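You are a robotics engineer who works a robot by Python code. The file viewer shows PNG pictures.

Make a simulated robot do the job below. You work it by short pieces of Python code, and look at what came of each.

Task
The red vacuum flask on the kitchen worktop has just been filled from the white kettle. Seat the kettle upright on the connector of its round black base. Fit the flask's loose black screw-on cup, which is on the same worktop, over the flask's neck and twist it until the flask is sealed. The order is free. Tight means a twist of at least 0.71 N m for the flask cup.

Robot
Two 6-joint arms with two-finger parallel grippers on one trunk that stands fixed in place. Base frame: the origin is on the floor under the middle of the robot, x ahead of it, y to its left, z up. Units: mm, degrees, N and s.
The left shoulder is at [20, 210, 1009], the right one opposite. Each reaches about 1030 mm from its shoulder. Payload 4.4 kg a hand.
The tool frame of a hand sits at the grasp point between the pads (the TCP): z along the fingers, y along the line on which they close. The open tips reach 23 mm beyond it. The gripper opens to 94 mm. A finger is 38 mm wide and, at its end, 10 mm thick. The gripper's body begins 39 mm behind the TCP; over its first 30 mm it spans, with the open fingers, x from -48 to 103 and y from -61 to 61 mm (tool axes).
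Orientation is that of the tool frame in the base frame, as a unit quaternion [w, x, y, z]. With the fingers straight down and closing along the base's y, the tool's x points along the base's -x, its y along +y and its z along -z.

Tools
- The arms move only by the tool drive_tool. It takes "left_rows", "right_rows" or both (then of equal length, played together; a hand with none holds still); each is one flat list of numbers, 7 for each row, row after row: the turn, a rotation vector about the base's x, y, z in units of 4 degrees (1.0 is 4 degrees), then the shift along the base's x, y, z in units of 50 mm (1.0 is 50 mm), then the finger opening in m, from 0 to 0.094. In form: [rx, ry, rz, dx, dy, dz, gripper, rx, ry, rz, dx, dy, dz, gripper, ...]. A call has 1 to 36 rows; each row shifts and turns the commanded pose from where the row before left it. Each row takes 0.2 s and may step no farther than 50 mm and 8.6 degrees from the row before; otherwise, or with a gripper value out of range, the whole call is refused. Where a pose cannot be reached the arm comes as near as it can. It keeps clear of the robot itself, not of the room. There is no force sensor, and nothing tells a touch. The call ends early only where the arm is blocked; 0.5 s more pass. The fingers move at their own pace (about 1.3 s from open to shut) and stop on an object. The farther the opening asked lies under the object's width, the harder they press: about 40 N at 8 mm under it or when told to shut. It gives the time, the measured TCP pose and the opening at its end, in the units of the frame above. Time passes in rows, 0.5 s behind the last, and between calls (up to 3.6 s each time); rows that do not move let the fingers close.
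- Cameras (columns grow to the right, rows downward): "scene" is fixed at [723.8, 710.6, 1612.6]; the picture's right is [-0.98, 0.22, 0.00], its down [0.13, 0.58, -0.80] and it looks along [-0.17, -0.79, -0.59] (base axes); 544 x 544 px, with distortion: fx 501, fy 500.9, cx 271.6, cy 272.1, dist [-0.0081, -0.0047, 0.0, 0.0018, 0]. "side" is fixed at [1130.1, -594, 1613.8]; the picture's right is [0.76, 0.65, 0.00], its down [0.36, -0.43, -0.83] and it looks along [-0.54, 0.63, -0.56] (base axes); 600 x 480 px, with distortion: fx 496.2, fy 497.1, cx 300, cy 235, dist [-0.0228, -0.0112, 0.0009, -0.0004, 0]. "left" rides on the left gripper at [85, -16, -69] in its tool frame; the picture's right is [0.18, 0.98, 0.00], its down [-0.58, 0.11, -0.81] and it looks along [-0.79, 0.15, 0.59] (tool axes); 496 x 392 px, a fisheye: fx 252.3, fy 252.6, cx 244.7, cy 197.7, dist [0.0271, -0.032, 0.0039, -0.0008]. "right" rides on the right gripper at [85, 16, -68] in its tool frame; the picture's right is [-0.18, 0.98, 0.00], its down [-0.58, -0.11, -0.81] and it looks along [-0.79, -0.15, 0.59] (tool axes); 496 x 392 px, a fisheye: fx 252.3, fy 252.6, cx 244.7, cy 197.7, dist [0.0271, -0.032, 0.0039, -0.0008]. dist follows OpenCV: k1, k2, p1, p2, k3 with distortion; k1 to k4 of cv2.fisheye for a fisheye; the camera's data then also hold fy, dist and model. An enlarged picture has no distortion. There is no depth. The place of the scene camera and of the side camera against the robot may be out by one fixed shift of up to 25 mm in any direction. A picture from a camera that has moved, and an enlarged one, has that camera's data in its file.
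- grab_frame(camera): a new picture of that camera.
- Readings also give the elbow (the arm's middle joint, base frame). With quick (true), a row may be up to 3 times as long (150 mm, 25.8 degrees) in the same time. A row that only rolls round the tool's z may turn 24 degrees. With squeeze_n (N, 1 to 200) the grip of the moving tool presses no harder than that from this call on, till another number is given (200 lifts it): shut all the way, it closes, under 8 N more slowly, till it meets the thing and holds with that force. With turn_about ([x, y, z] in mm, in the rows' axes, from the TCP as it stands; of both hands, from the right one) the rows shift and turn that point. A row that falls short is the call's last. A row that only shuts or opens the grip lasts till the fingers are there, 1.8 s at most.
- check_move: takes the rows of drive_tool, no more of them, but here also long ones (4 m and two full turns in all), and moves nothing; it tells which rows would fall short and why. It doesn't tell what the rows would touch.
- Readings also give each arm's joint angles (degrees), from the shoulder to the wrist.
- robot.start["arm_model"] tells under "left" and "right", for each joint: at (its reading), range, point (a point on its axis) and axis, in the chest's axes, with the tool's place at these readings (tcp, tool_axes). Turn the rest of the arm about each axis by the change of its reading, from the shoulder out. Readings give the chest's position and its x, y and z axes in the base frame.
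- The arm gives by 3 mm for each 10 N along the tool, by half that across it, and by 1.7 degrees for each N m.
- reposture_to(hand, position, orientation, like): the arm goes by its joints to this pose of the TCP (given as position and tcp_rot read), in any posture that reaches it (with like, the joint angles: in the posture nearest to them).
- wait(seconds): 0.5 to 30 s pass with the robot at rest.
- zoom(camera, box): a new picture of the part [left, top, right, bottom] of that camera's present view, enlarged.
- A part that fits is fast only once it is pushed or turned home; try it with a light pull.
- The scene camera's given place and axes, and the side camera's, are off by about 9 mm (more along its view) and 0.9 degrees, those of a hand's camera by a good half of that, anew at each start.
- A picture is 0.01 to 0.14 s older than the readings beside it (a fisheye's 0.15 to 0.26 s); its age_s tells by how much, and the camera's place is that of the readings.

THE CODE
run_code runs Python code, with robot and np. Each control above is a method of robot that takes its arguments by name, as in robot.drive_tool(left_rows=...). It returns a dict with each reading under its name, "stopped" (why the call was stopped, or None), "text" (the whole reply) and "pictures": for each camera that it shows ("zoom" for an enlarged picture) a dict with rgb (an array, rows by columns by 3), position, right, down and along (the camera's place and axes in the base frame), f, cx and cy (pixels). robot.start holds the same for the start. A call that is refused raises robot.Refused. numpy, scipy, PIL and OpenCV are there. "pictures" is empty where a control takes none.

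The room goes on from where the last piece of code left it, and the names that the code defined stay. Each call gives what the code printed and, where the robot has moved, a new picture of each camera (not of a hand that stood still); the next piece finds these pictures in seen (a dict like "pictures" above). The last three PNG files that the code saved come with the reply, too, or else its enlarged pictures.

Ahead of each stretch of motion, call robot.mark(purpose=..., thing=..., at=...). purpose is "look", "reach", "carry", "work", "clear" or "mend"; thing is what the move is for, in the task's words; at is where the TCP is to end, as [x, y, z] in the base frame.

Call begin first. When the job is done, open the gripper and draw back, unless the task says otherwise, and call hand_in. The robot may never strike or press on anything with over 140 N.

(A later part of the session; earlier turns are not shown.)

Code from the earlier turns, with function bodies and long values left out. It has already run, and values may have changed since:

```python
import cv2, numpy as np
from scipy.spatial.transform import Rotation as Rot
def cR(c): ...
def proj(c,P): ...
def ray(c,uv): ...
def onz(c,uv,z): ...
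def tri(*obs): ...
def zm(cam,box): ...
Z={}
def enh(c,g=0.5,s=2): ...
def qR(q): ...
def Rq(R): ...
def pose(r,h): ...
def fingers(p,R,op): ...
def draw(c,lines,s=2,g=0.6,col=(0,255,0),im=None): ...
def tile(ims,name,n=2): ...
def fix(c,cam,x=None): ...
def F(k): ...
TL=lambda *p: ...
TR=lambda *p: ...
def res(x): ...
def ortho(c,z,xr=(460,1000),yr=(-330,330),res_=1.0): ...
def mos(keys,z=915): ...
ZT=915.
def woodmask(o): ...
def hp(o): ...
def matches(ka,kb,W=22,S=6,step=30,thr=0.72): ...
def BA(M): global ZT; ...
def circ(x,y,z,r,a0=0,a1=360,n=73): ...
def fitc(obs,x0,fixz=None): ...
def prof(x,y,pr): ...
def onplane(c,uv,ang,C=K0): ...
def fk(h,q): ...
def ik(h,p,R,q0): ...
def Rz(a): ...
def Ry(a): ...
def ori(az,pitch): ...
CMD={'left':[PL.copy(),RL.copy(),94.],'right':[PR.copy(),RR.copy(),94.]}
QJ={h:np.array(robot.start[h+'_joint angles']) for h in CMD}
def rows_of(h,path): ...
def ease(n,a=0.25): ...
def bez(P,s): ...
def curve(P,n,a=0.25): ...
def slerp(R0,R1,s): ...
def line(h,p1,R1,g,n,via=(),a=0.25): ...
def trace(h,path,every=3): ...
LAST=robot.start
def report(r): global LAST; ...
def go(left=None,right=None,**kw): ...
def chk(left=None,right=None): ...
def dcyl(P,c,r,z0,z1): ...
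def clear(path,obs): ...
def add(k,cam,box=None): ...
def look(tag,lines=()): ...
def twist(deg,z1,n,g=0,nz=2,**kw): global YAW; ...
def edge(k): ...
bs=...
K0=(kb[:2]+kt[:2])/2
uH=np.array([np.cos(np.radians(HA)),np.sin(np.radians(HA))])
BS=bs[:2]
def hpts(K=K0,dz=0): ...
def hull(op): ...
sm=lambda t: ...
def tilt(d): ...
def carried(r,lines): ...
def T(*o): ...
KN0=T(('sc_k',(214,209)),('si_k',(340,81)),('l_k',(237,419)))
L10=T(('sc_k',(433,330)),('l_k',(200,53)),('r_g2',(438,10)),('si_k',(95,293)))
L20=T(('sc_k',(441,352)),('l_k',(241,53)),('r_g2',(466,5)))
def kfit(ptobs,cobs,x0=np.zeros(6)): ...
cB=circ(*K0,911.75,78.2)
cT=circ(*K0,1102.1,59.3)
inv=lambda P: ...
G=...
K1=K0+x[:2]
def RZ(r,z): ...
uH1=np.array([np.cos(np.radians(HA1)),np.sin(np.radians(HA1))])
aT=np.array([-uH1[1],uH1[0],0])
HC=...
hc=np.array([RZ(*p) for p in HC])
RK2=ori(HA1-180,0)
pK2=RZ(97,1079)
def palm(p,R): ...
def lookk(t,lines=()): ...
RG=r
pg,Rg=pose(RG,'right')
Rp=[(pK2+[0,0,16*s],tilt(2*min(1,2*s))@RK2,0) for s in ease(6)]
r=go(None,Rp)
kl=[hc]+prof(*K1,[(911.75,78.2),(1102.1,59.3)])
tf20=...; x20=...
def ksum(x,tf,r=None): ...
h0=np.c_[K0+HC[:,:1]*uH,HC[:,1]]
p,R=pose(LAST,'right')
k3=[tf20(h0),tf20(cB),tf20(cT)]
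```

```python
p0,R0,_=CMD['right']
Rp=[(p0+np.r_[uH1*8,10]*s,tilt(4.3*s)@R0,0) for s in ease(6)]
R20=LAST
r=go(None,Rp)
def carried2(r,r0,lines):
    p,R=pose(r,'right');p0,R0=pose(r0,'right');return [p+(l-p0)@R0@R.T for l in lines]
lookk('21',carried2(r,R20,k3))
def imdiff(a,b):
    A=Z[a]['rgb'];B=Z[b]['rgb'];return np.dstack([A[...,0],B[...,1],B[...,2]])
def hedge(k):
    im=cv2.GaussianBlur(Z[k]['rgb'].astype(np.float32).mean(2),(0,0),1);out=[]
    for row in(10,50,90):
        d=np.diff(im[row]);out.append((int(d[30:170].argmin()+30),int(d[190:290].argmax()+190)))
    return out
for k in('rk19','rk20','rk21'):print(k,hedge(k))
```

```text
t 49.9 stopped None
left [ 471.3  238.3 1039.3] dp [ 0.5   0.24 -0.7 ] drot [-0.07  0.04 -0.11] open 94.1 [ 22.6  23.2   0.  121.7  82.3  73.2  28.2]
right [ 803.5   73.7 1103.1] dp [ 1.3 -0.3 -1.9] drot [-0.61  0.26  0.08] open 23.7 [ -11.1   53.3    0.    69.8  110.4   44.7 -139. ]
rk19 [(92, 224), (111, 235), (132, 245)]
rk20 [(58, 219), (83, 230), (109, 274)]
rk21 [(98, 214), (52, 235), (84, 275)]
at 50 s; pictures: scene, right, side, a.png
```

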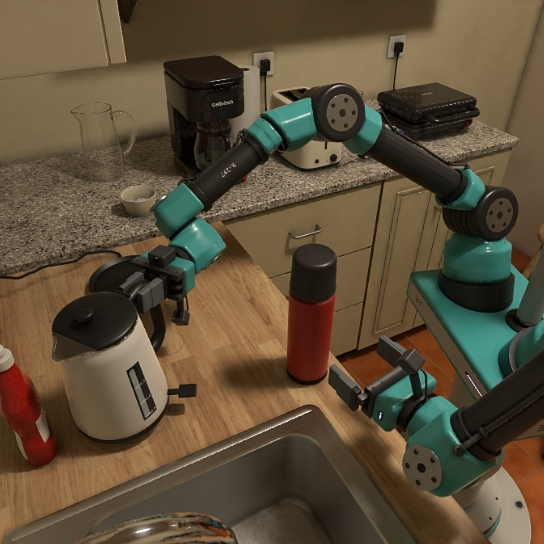

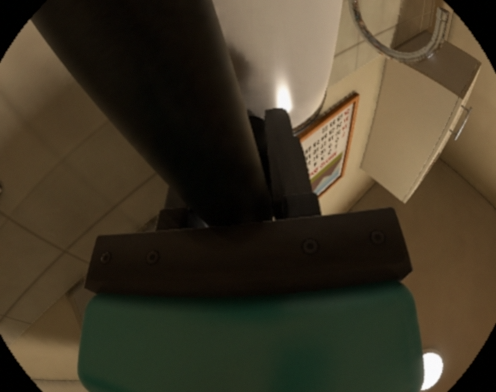

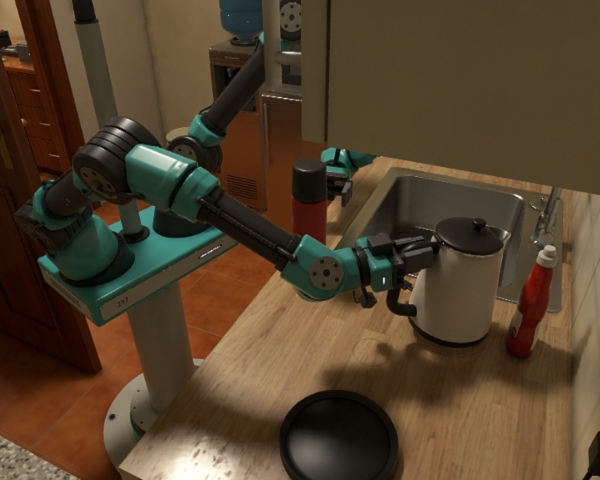

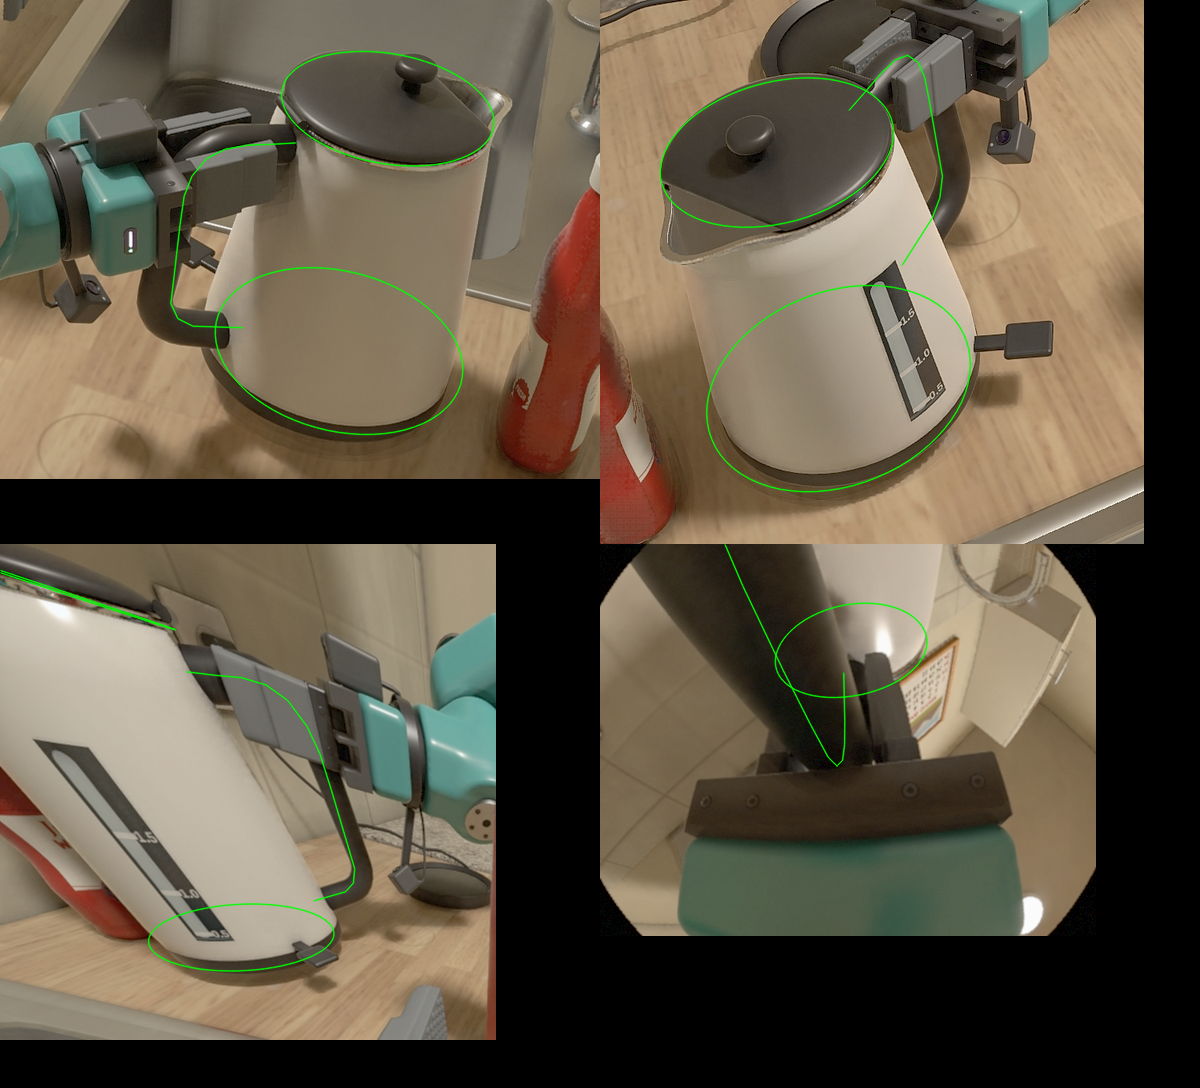

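```python
x21,tf21=kfit([('sik21',KN0,(416,68)),('sck21',KN0,(150,134)),('sck21',L10,(451,321)),('sck21',L20,(452,351)),('lk21',G[0],(35,195)),('lk21',G[1],(89,203)),('lk21',G[2],(195,397)),('lk21',G[3],(233,397))],
 [('sik21',cB,[(345,439),(290,430),(230,393),(410,425)]),('sck21',cB,[(225,487),(160,474),(300,468),(355,420)]),('sik21',cT,[(360,165),(410,170),(450,165)])],x20)
ksum(x21,tf21)
p,R=pose(LAST,'right');p20,R20_=pose(R20,'right');print(np.c_[(tf21(h0)-p)@R,(tf20(h0)-p20)@R20_])
k4=[tf21(h0),tf21(cB),tf21(cT)]
add('lk21g','left',[70,0,135,60]);add('sck21g','scene',[115,235,200,330])
tile([draw(F(k),k4,1) for k in('sik21','sck21','lk21','rk21','lk21g','sck21g')],'a.png',3)
print([Z[k]['age_s'] for k in('sik21','sck21','lk21','rk21')])
pp,RR_,_=fk('right',QJ['right']);print(pp-CMD['right'][0],np.degrees(Rot.from_matrix(RR_@CMD['right'][1].T).as_rotvec()))
pp,RR_,_=fk('right',R20['right_joint angles']);print(pp-p0,np.degrees(Rot.from_matrix(RR_@R0.T).as_rotvec()))
pp,RR_,_=fk('right',RG['right_joint angles']);print(pp-pK2,np.degrees(Rot.from_matrix(RR_@RK2.T).as_rotvec()))
```

```text
pose [ 28.47 -29.56  20.32  -1.54   1.24 -17.19] centre [855.53 147.28 930.12] rms 1.8633961277773416
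foot centre [855.58 147.33 932.07] z range 929.4 934.8 lean fwd 1.93 lean side 0.38
[[ -0.88  -1.23  41.38  -3.32  -1.33  41.6 ]
 [ -4.84  -1.62  26.78  -6.54  -1.61  26.82]
 [ -9.43  -2.05  11.25 -10.33  -1.9   11.08]
 [-11.27  -2.4   -2.62 -11.47  -2.14  -2.87]
 [ -8.26  -2.63 -14.12  -7.88  -2.29 -14.2 ]
 [  1.59  -2.73 -23.5    2.43  -2.33 -23.07]
 [ 15.01  -2.69 -28.81  16.1   -2.26 -27.7 ]
 [ 35.76  -2.5  -32.08  36.99  -2.08 -29.91]
 [ 55.58  -2.32 -34.72  56.92  -1.89 -31.54]
 [ 75.4   -2.13 -37.36  76.86  -1.71 -33.17]
 [ 97.21  -1.93 -40.26  98.78  -1.51 -34.96]
 [111.88  -1.65 -36.16 113.22  -1.28 -30.13]
 [122.25  -1.29 -26.45 123.09  -1.01 -19.9 ]
 [136.77  -0.32   6.91 135.9   -0.32  14.17]]
[0.048, 0.031, 0.222, 0.222]
[ 0.43 -0.87 -2.02] [-0.59  0.32 -0.08]
[ 0.16 -0.58 -0.91] [-1.04  0.6  -0.2 ]
[ 0.52 -0.93 -0.77] [ 0.05  0.21 -0.05]
at 50 s; pictures: a.png
```

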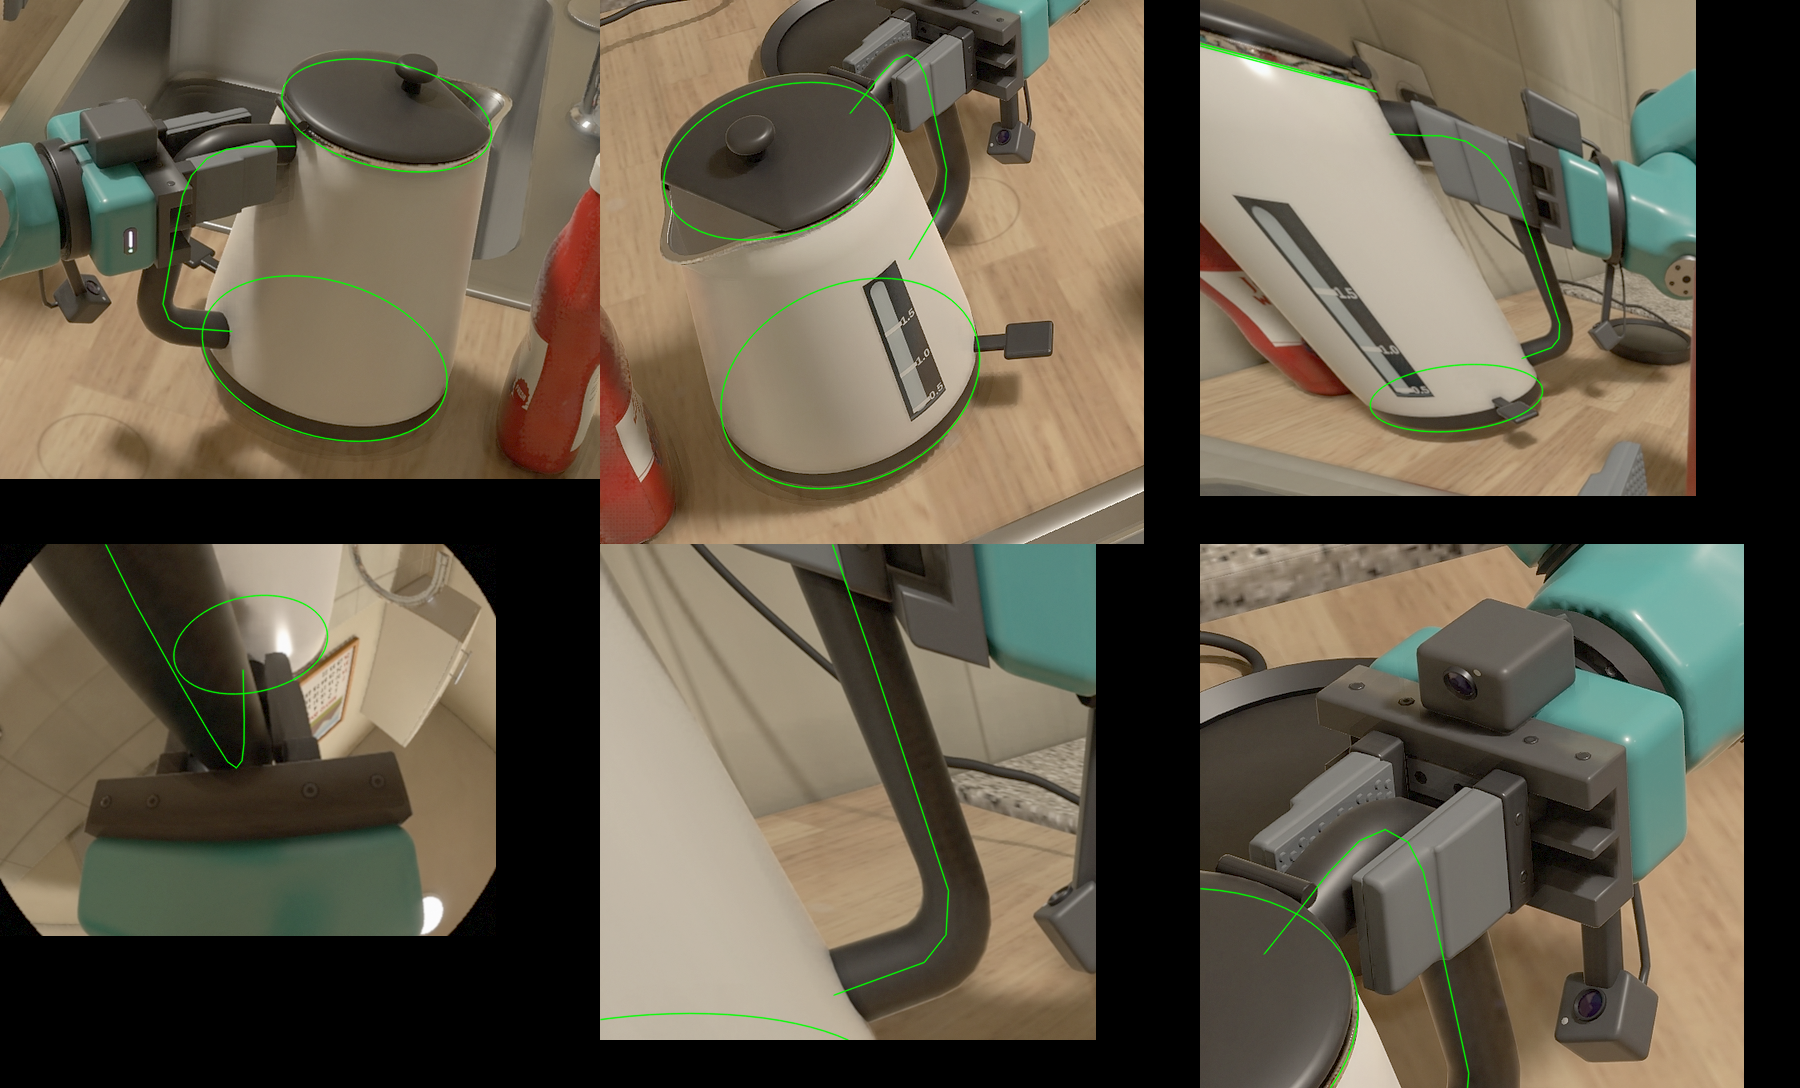

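```python
R21=LAST
p0,R0,_=CMD['right']
Rp=[(p0+np.array([-8,-130,8])*s,tilt(1.5*s)@R0,0) for s in ease(10,0.45)]
r=go(None,Rp)
def lookk2(t,lines,sib,scb):
    add('sik'+t,'side',sib);add('sck'+t,'scene',scb);add('lk'+t,'left',[30,0,190,140]);add('rk'+t,'right')
    tile([draw(F(k+t),lines,1) for k in('sik','sck','lk','rk')],'a.png',2)
lookk2('22',carried2(r,R21,k4),[320,220,520,400],[35,215,225,405])
for k in('rk21','rk22'):print(k,hedge(k))
```

```text
t 53.1 stopped None
left [ 471.3  238.3 1039.3] dp [ 0.5   0.24 -0.7 ] drot [-0.02  0.11  0.07] open 94.1 [ 22.6  23.2   0.  121.7  82.3  73.2  28.2]
right [ 796.   -55.4 1110.6] dp [ 1.8  0.6 -2.4] drot [0.04 0.18 0.07] open 23.7 [  -1.8   47.2    0.    74.5  104.    53.4 -135. ]
rk21 [(98, 214), (52, 235), (84, 275)]
rk22 [(42, 214), (50, 226), (82, 281)]
at 53 s; pictures: scene, right, side, a.png
```

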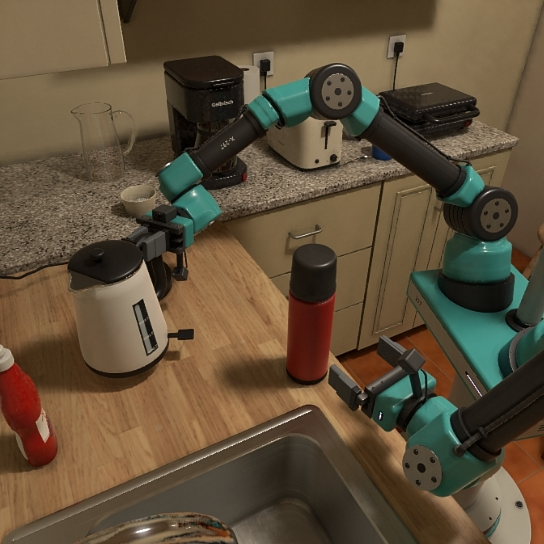

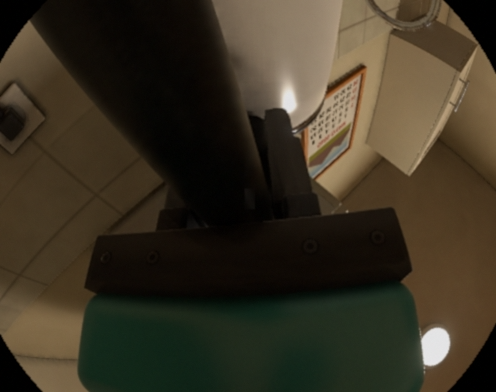

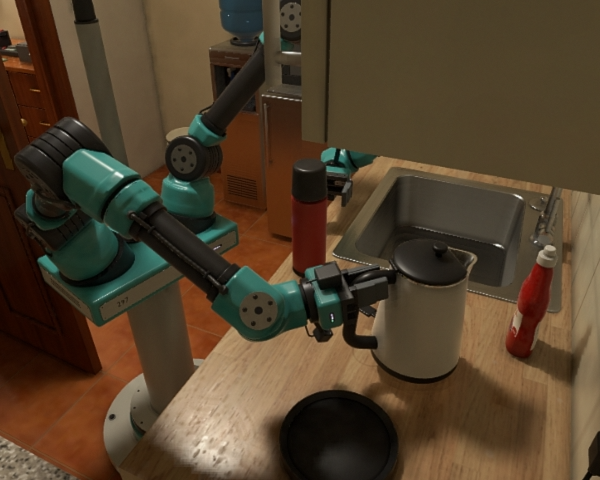

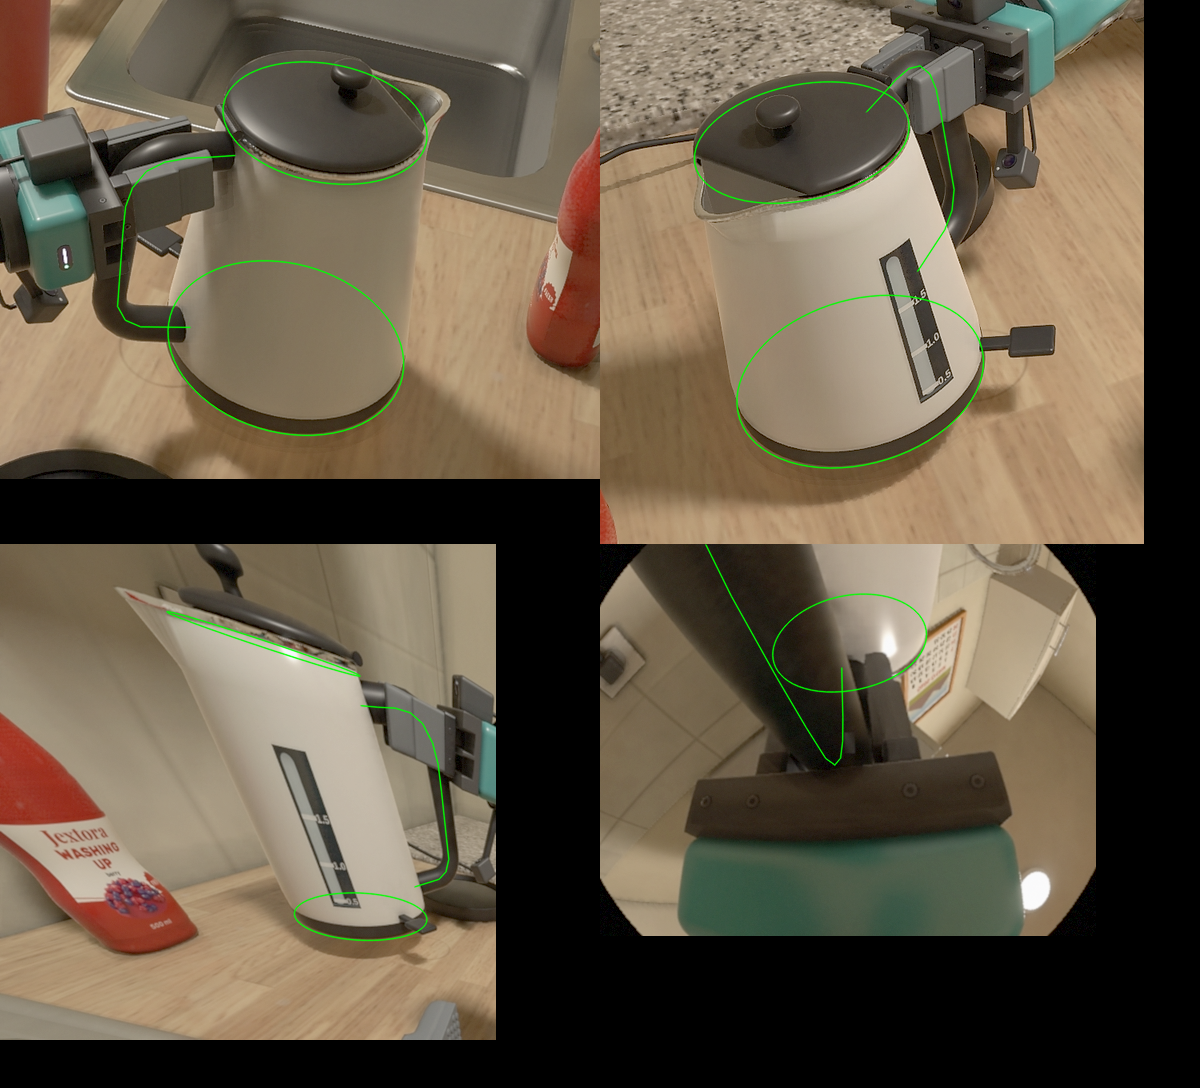

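```python
x22,tf22=kfit([('sik22',KN0,(352,76)),('sck22',KN0,(178,107)),('sck22',L10,(453,325)),('sck22',L20,(455,351)),('lk22',G[0],(273,200)),('lk22',G[1],(305,207)),('lk22',G[2],(333,362)),('lk22',G[3],(361,364))],
 [('sik22',cB,[(305,434),(250,425),(195,390),(370,416)]),('sck22',cB,[(235,467),(175,453),(300,453),(355,415)]),('lk22',cB,[(365,396),(325,390),(405,391)]),('sik22',cT,[(290,172),(340,180),(390,174)])],x21+[-8,-130,8,0,0,0])
ksum(x22,tf22);R22=LAST
k5=[tf22(h0),tf22(cB),tf22(cT)]
fc=tf22(cB)[:-1].mean(0);zk=Rot.from_rotvec(np.radians(x22[3:])).apply([0,0,1]);print(fc,zk,BS,bs)
ax=np.cross(zk,[0,0,1]);p0,R0,_=CMD['right']
Q=Rot.from_rotvec(ax).as_matrix()
fc2=p0+Q@(fc-p0)
pH=p0+np.r_[BS-fc2[:2],947-fc2[2]];print(p0,pH,np.degrees(ax))
n=15
Rp=[(p,Rot.from_rotvec(ax*s).as_matrix()@R0,0) for p,s in zip(curve([p0,p0+[0,-40,16],pH+[0,40,8],pH],n,0.45),ease(n))]
trace('right',Rp);print([round(p[2]-p0[2]+fc[2]) for p,_,_ in Rp])
print(robot.check_move(right_rows=rows_of('right',Rp))['text'])
```

```text
pose [  23.22 -154.28   32.05   -0.13    0.56  -17.97] centre [850.28  22.56 941.86] rms 1.3527854894287434
foot centre [850.3   22.56 943.8 ] z range 943.0 944.6 lean fwd 0.37 lean side 0.44
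[850.3   22.56 943.8 ] [0.01 0.   1.  ] [ 849.84 -200.83] [ 849.84 -200.83  931.12   89.51]
[ 794.2  -56.  1113. ] [ 792.06 -279.51 1115.57] [ 0.04 -0.57  0.  ]
right max step 24.208980638549015 0.048330946913135386
0 [ 794.  -60. 1114.] [  -2.   47.    0.   75.  104.   54. -135.] 0.0 elb [ 390. -299. 1285.] wr [ 691. -201. 1090.]
3 [ 794.  -92. 1120.] [   1.   46.    0.   74.  101.   55. -133.] 0.0 elb [ 383. -315. 1288.] wr [ 690. -233. 1096.]
6 [ 793. -156. 1123.] [   5.   44.    0.   73.   97.   59. -129.] 0.0 elb [ 373. -345. 1288.] wr [ 690. -297. 1099.]
9 [ 792. -225. 1121.] [  10.   43.    0.   70.   93.   63. -124.] 0.0 elb [ 366. -375. 1280.] wr [ 689. -367. 1096.]
12 [ 792. -269. 1117.] [  14.   44.    0.   68.   90.   66. -122.] 0.0 elb [ 364. -393. 1272.] wr [ 689. -410. 1092.]
14 [ 792. -280. 1116.] [  14.   44.    0.   67.   90.   67. -121.] 0.0 elb [ 364. -397. 1269.] wr [ 689. -421. 1090.]
[945, 947, 949, 951, 953, 954, 954, 954, 953, 952, 951, 949, 948, 947, 946]
every row is in reach
at 53 s; pictures: scene, side
```

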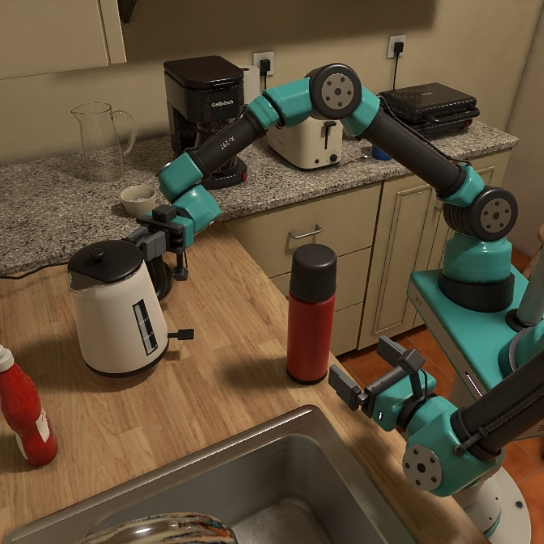

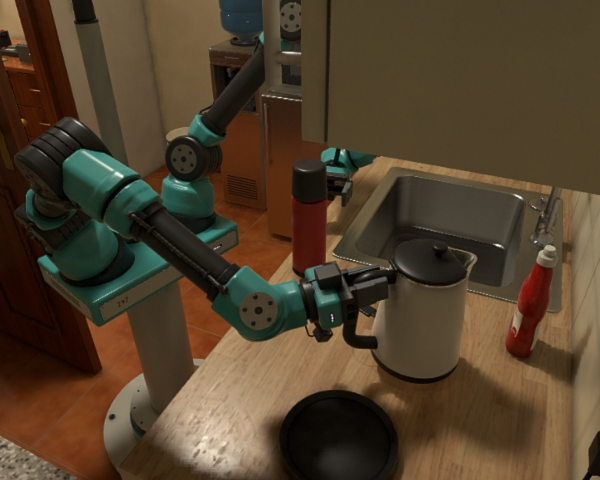

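```python
print('coffee maker front',onz(F('scene0'),(215,188),ZT),'bowl',onz(F('scene0'),(138,210),ZT))
r=go(None,Rp)
R23=r
add('si23','side',[255,330,445,480]);add('sc23','scene',[75,215,195,335]);add('l23','left',[120,5,220,75]);add('rk23','right');add('sc23k','scene',[40,150,220,330])
k6=carried2(r,R22,k5);bl=[circ(*BS,931.1,89.5)]
tile([draw(F(k),bl,1,col=(255,0,0),im=draw(F(k),k6,1)) for k in('si23','sc23','l23','sc23k')],'a.png',2)
print(k6[1][:-1].mean(0),hedge('rk23'))
```

```text
coffee maker front [ 615.72 -633.13  909.8 ] bowl [ 840.6  -542.85  909.8 ]
t 56.5 stopped None
left [ 471.3  238.2 1039.3] dp [ 0.5   0.14 -0.7 ] drot [-0.09  0.16  0.  ] open 94.1 [ 22.6  23.2   0.  121.7  82.3  73.2  28.2]
right [ 792.  -280.4 1113.2] dp [-0.06 -0.89 -2.37] drot [ 0.01  0.21 -0.03] open 23.7 [  14.3   44.     0.    66.9   90.    66.7 -121.4]
[ 848.   -202.51  946.94] [(44, 213), (49, 226), (82, 288)]
at 57 s; pictures: scene, right, left, side, a.png
```

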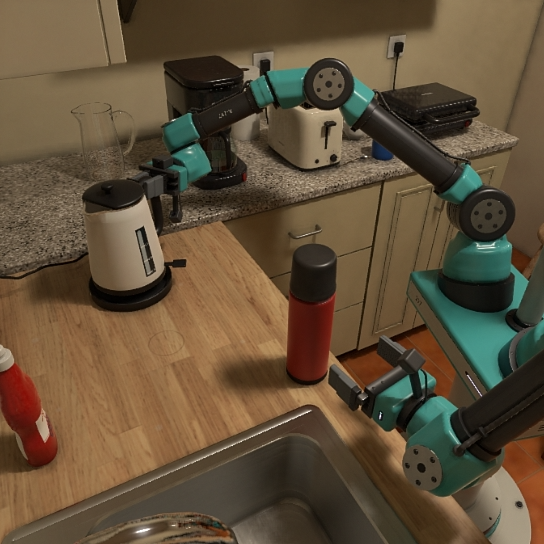

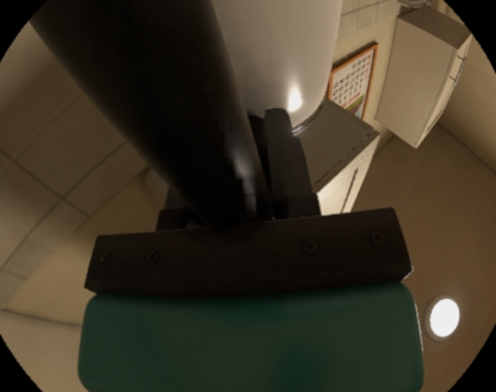

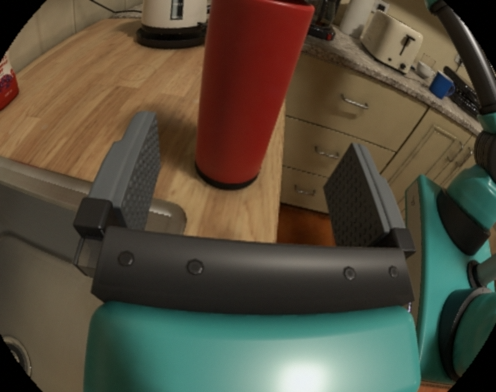

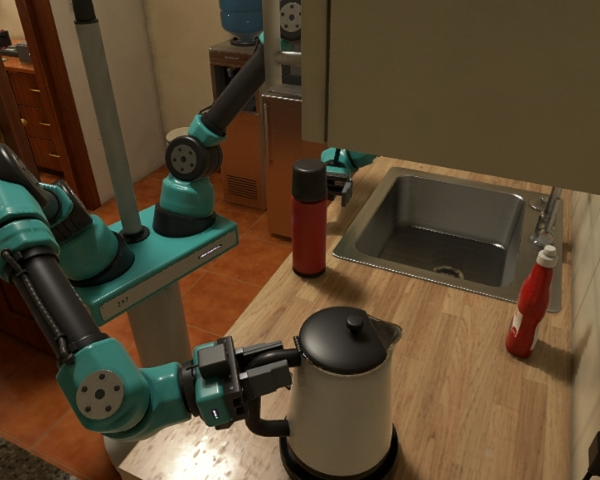

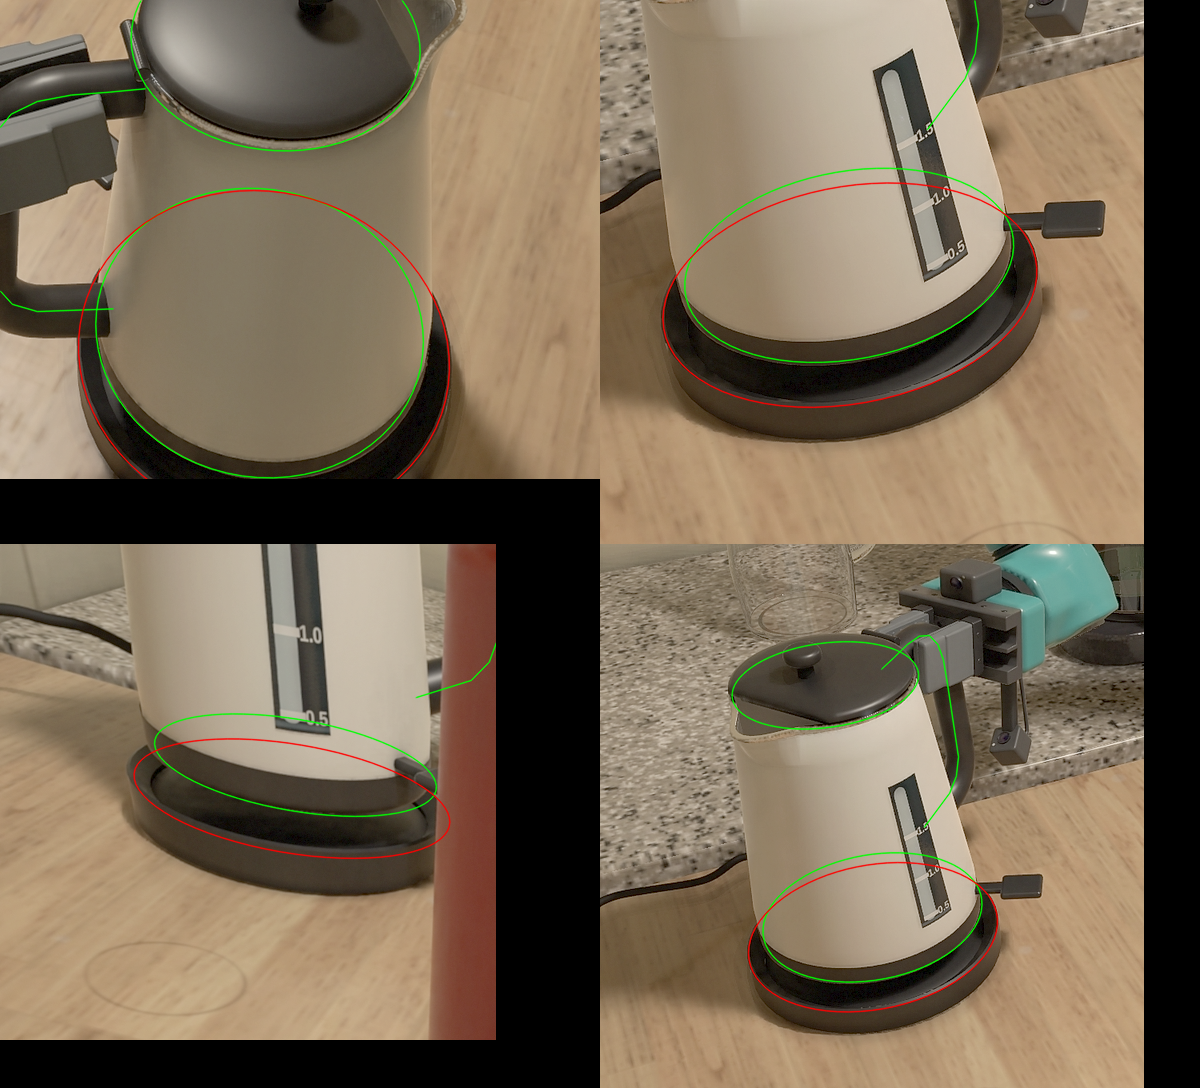

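```python
ff=fitc([('si23',[(262,477),(200,465),(130,410),(330,463),(400,405)]),('sc23',[(215,363),(150,355),(100,325),(300,347),(380,301)])],[849,-201,947,78.2])
bb=fitc([('si23',[(79,345),(451,365),(100,432),(425,448)]),('sc23',[(63,320),(437,268),(215,406),(320,385),(110,382)])],[849,-201,931,89.5])
```

```text
[ 849.42 -202.86  944.13   75.31] rms 0.83
[ 850.03 -201.55  931.67   89.68] rms 0.69
at 57 s; pictures: none, as the robot has not moved
```

```python
p0,R0,_=CMD['right'];pS=p0+[0.7,1.4,-23]
robot.mark(purpose='carry',thing="white kettle",at=[float(v) for v in pS.round()])
Rp=[(p,R0,0) for p in curve([p0,p0+[0.7,1.4,-4],pS],8,0.45)]
r=go(None,Rp)
add('si24','side',[255,330,445,480]);add('sc24','scene',[75,215,195,335]);add('l24','left',[120,5,220,75]);add('rk24','right');add('sc24k','scene',[40,150,220,330])
k7=carried2(r,R22,k5)
tile([draw(F(k),bl,1,col=(255,0,0),im=draw(F(k),k7,1)) if k!='l24' else enh(Z[k],.5,1) for k in('si24','sc24','l24','sc24k')],'a.png',2)
print(k7[1][:-1].mean(0),hedge('rk24'))
```

```text
t 58.2 stopped None
left [ 471.1  238.3 1039.4] dp [ 0.3   0.24 -0.6 ] drot [0.04 0.07 0.  ] open 94.1 [ 22.6  23.2   0.  121.7  82.3  73.2  28.2]
right [ 792.  -277.2 1094.5] dp [-0.76  0.91  1.93] drot [ 0.66 -0.   -0.02] open 23.7 [  14.9   45.5    0.    67.3   91.2   67.4 -123.4]
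[ 848.6  -197.41  929.34] [(98, 214), (49, 226), (81, 288)]
at 58 s; pictures: scene, right, left, side, a.png
```

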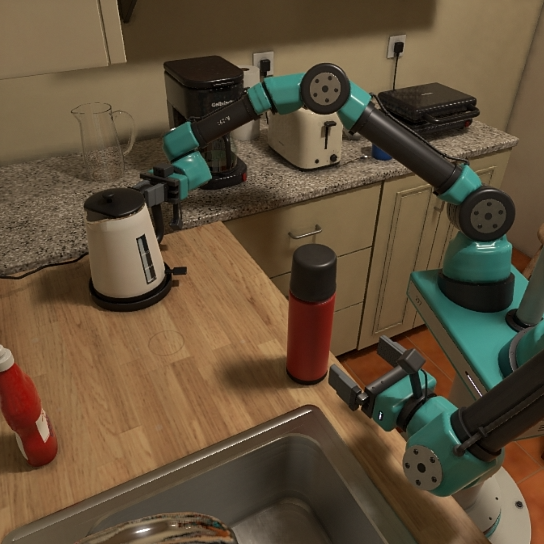

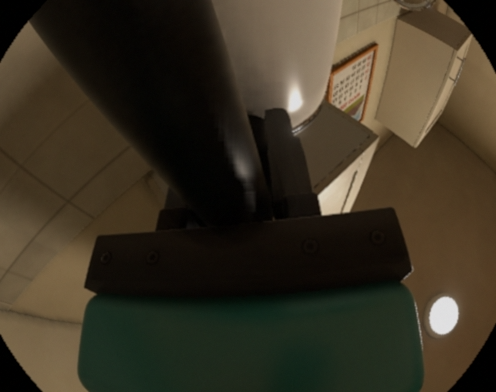

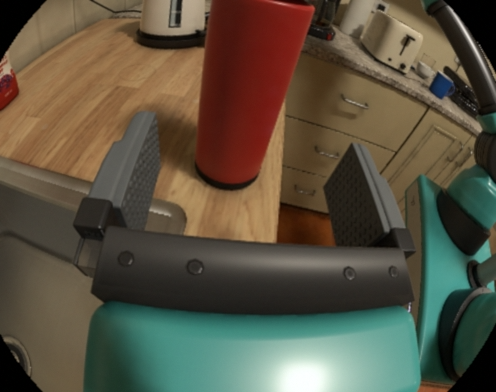

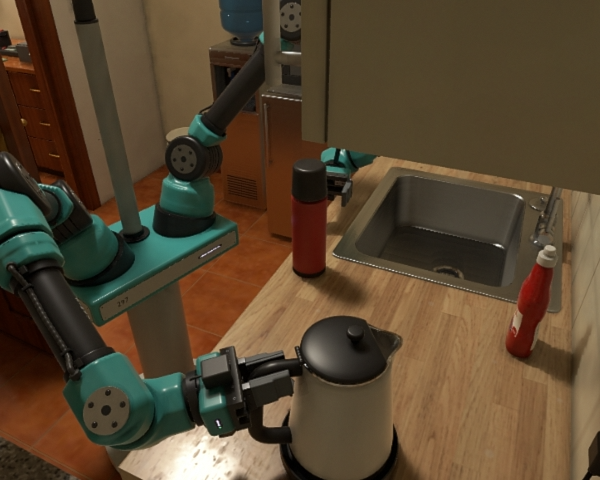

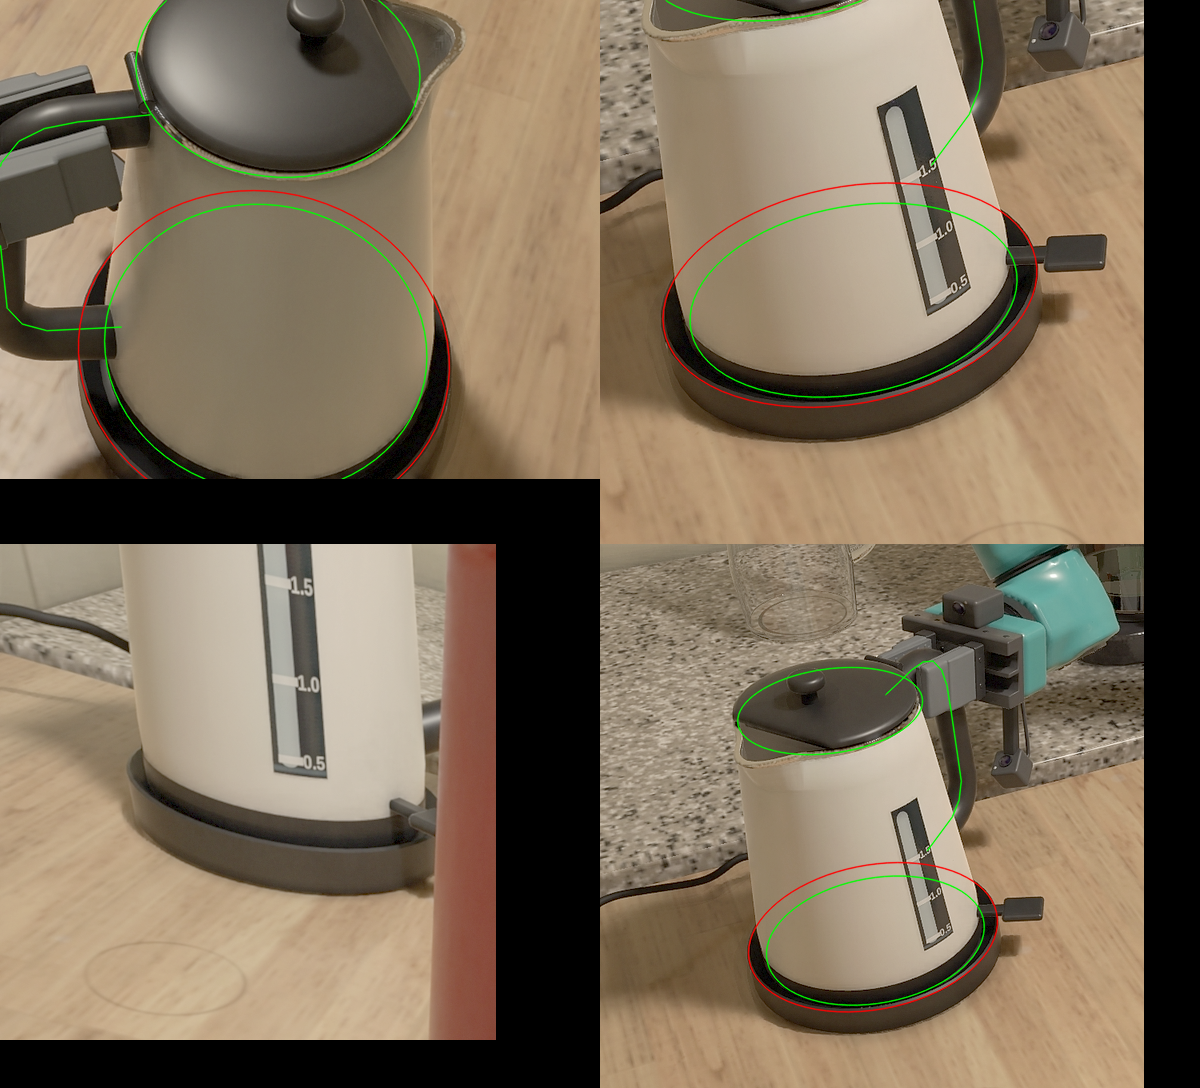

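```python
add('si24k','side',[270,300,420,480])
tile([enh(Z['si24k'],.6,2),enh(Z['sc24k'],.6,2)],'a.png')
print(Z['si24k']['rgb'].shape)
ff=fitc([('si24',[(220,470),(160,440),(120,392),(320,470),(385,432),(420,385)]),('sc24',[(215,376),(150,367),(100,338),(300,360),(380,313)])],[849,-201,940,78.2])
```

```text
(479, 600, 3)
[ 849.4  -199.1   941.42   77.11] rms 0.89
at 58 s; pictures: none, as the robot has not moved
```

View /workdir/runs/start0/a.png

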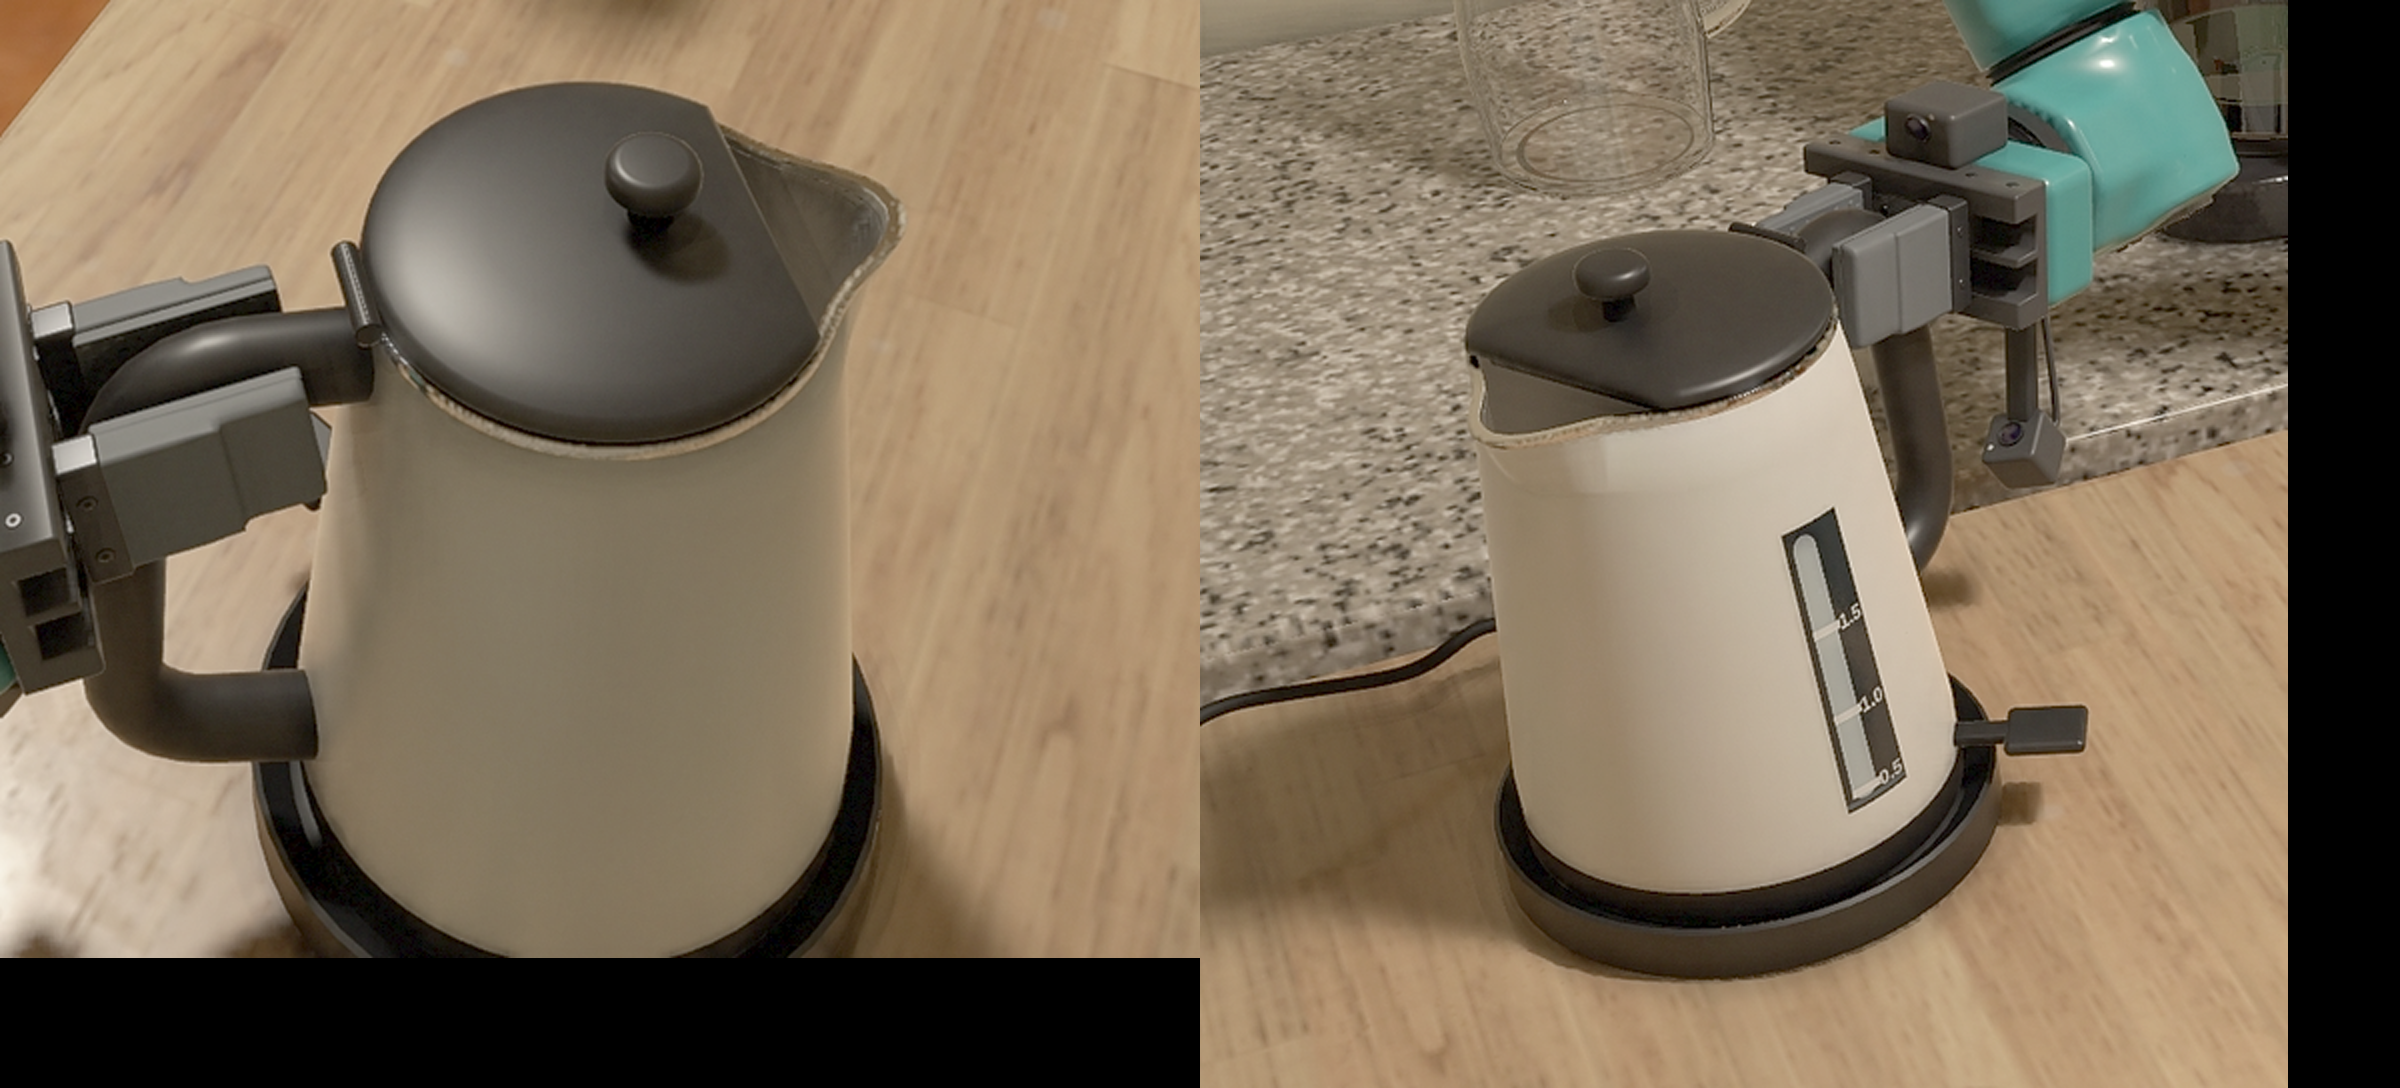

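```python
p0,R0,_=CMD['right']
pEnd=p0+np.r_[uH1*95,55]
robot.mark(purpose='clear',thing="white kettle",at=[float(v) for v in pEnd.round()])
r=go(None,[(p0,R0,60),(p0,R0,60)])
add('si25k','side',[270,300,420,480]);add('sc25k','scene',[40,150,220,330]);add('sc25','scene',[75,215,195,335]);add('l25','left',[120,5,220,75]);add('si25','side',[255,330,445,480])
Z['d1']=dict(rgb=imdiff('si24k','si25k'));Z['d2']=dict(rgb=imdiff('sc24k','sc25k'));Z['d3']=dict(rgb=imdiff('l24','l25'))
tile([enh(Z[k],.6,1) for k in('si25k','sc25k','l25','d1','d2','d3')],'a.png',3)
```

```text
t 60.0 stopped None
left [ 471.1  238.3 1039.4] dp [ 0.3   0.24 -0.6 ] drot [-0.07  0.04 -0.11] open 94.1 [ 22.6  23.2   0.  121.7  82.3  73.2  28.2]
right [ 794.8 -277.8 1092.2] dp [ 2.04  0.31 -0.37] drot [ 0.12  0.18 -0.14] open 59.8 [  14.9   45.6    0.    67.3   90.8   67.2 -123.6]
at 60 s; pictures: scene, right, side, a.png
```

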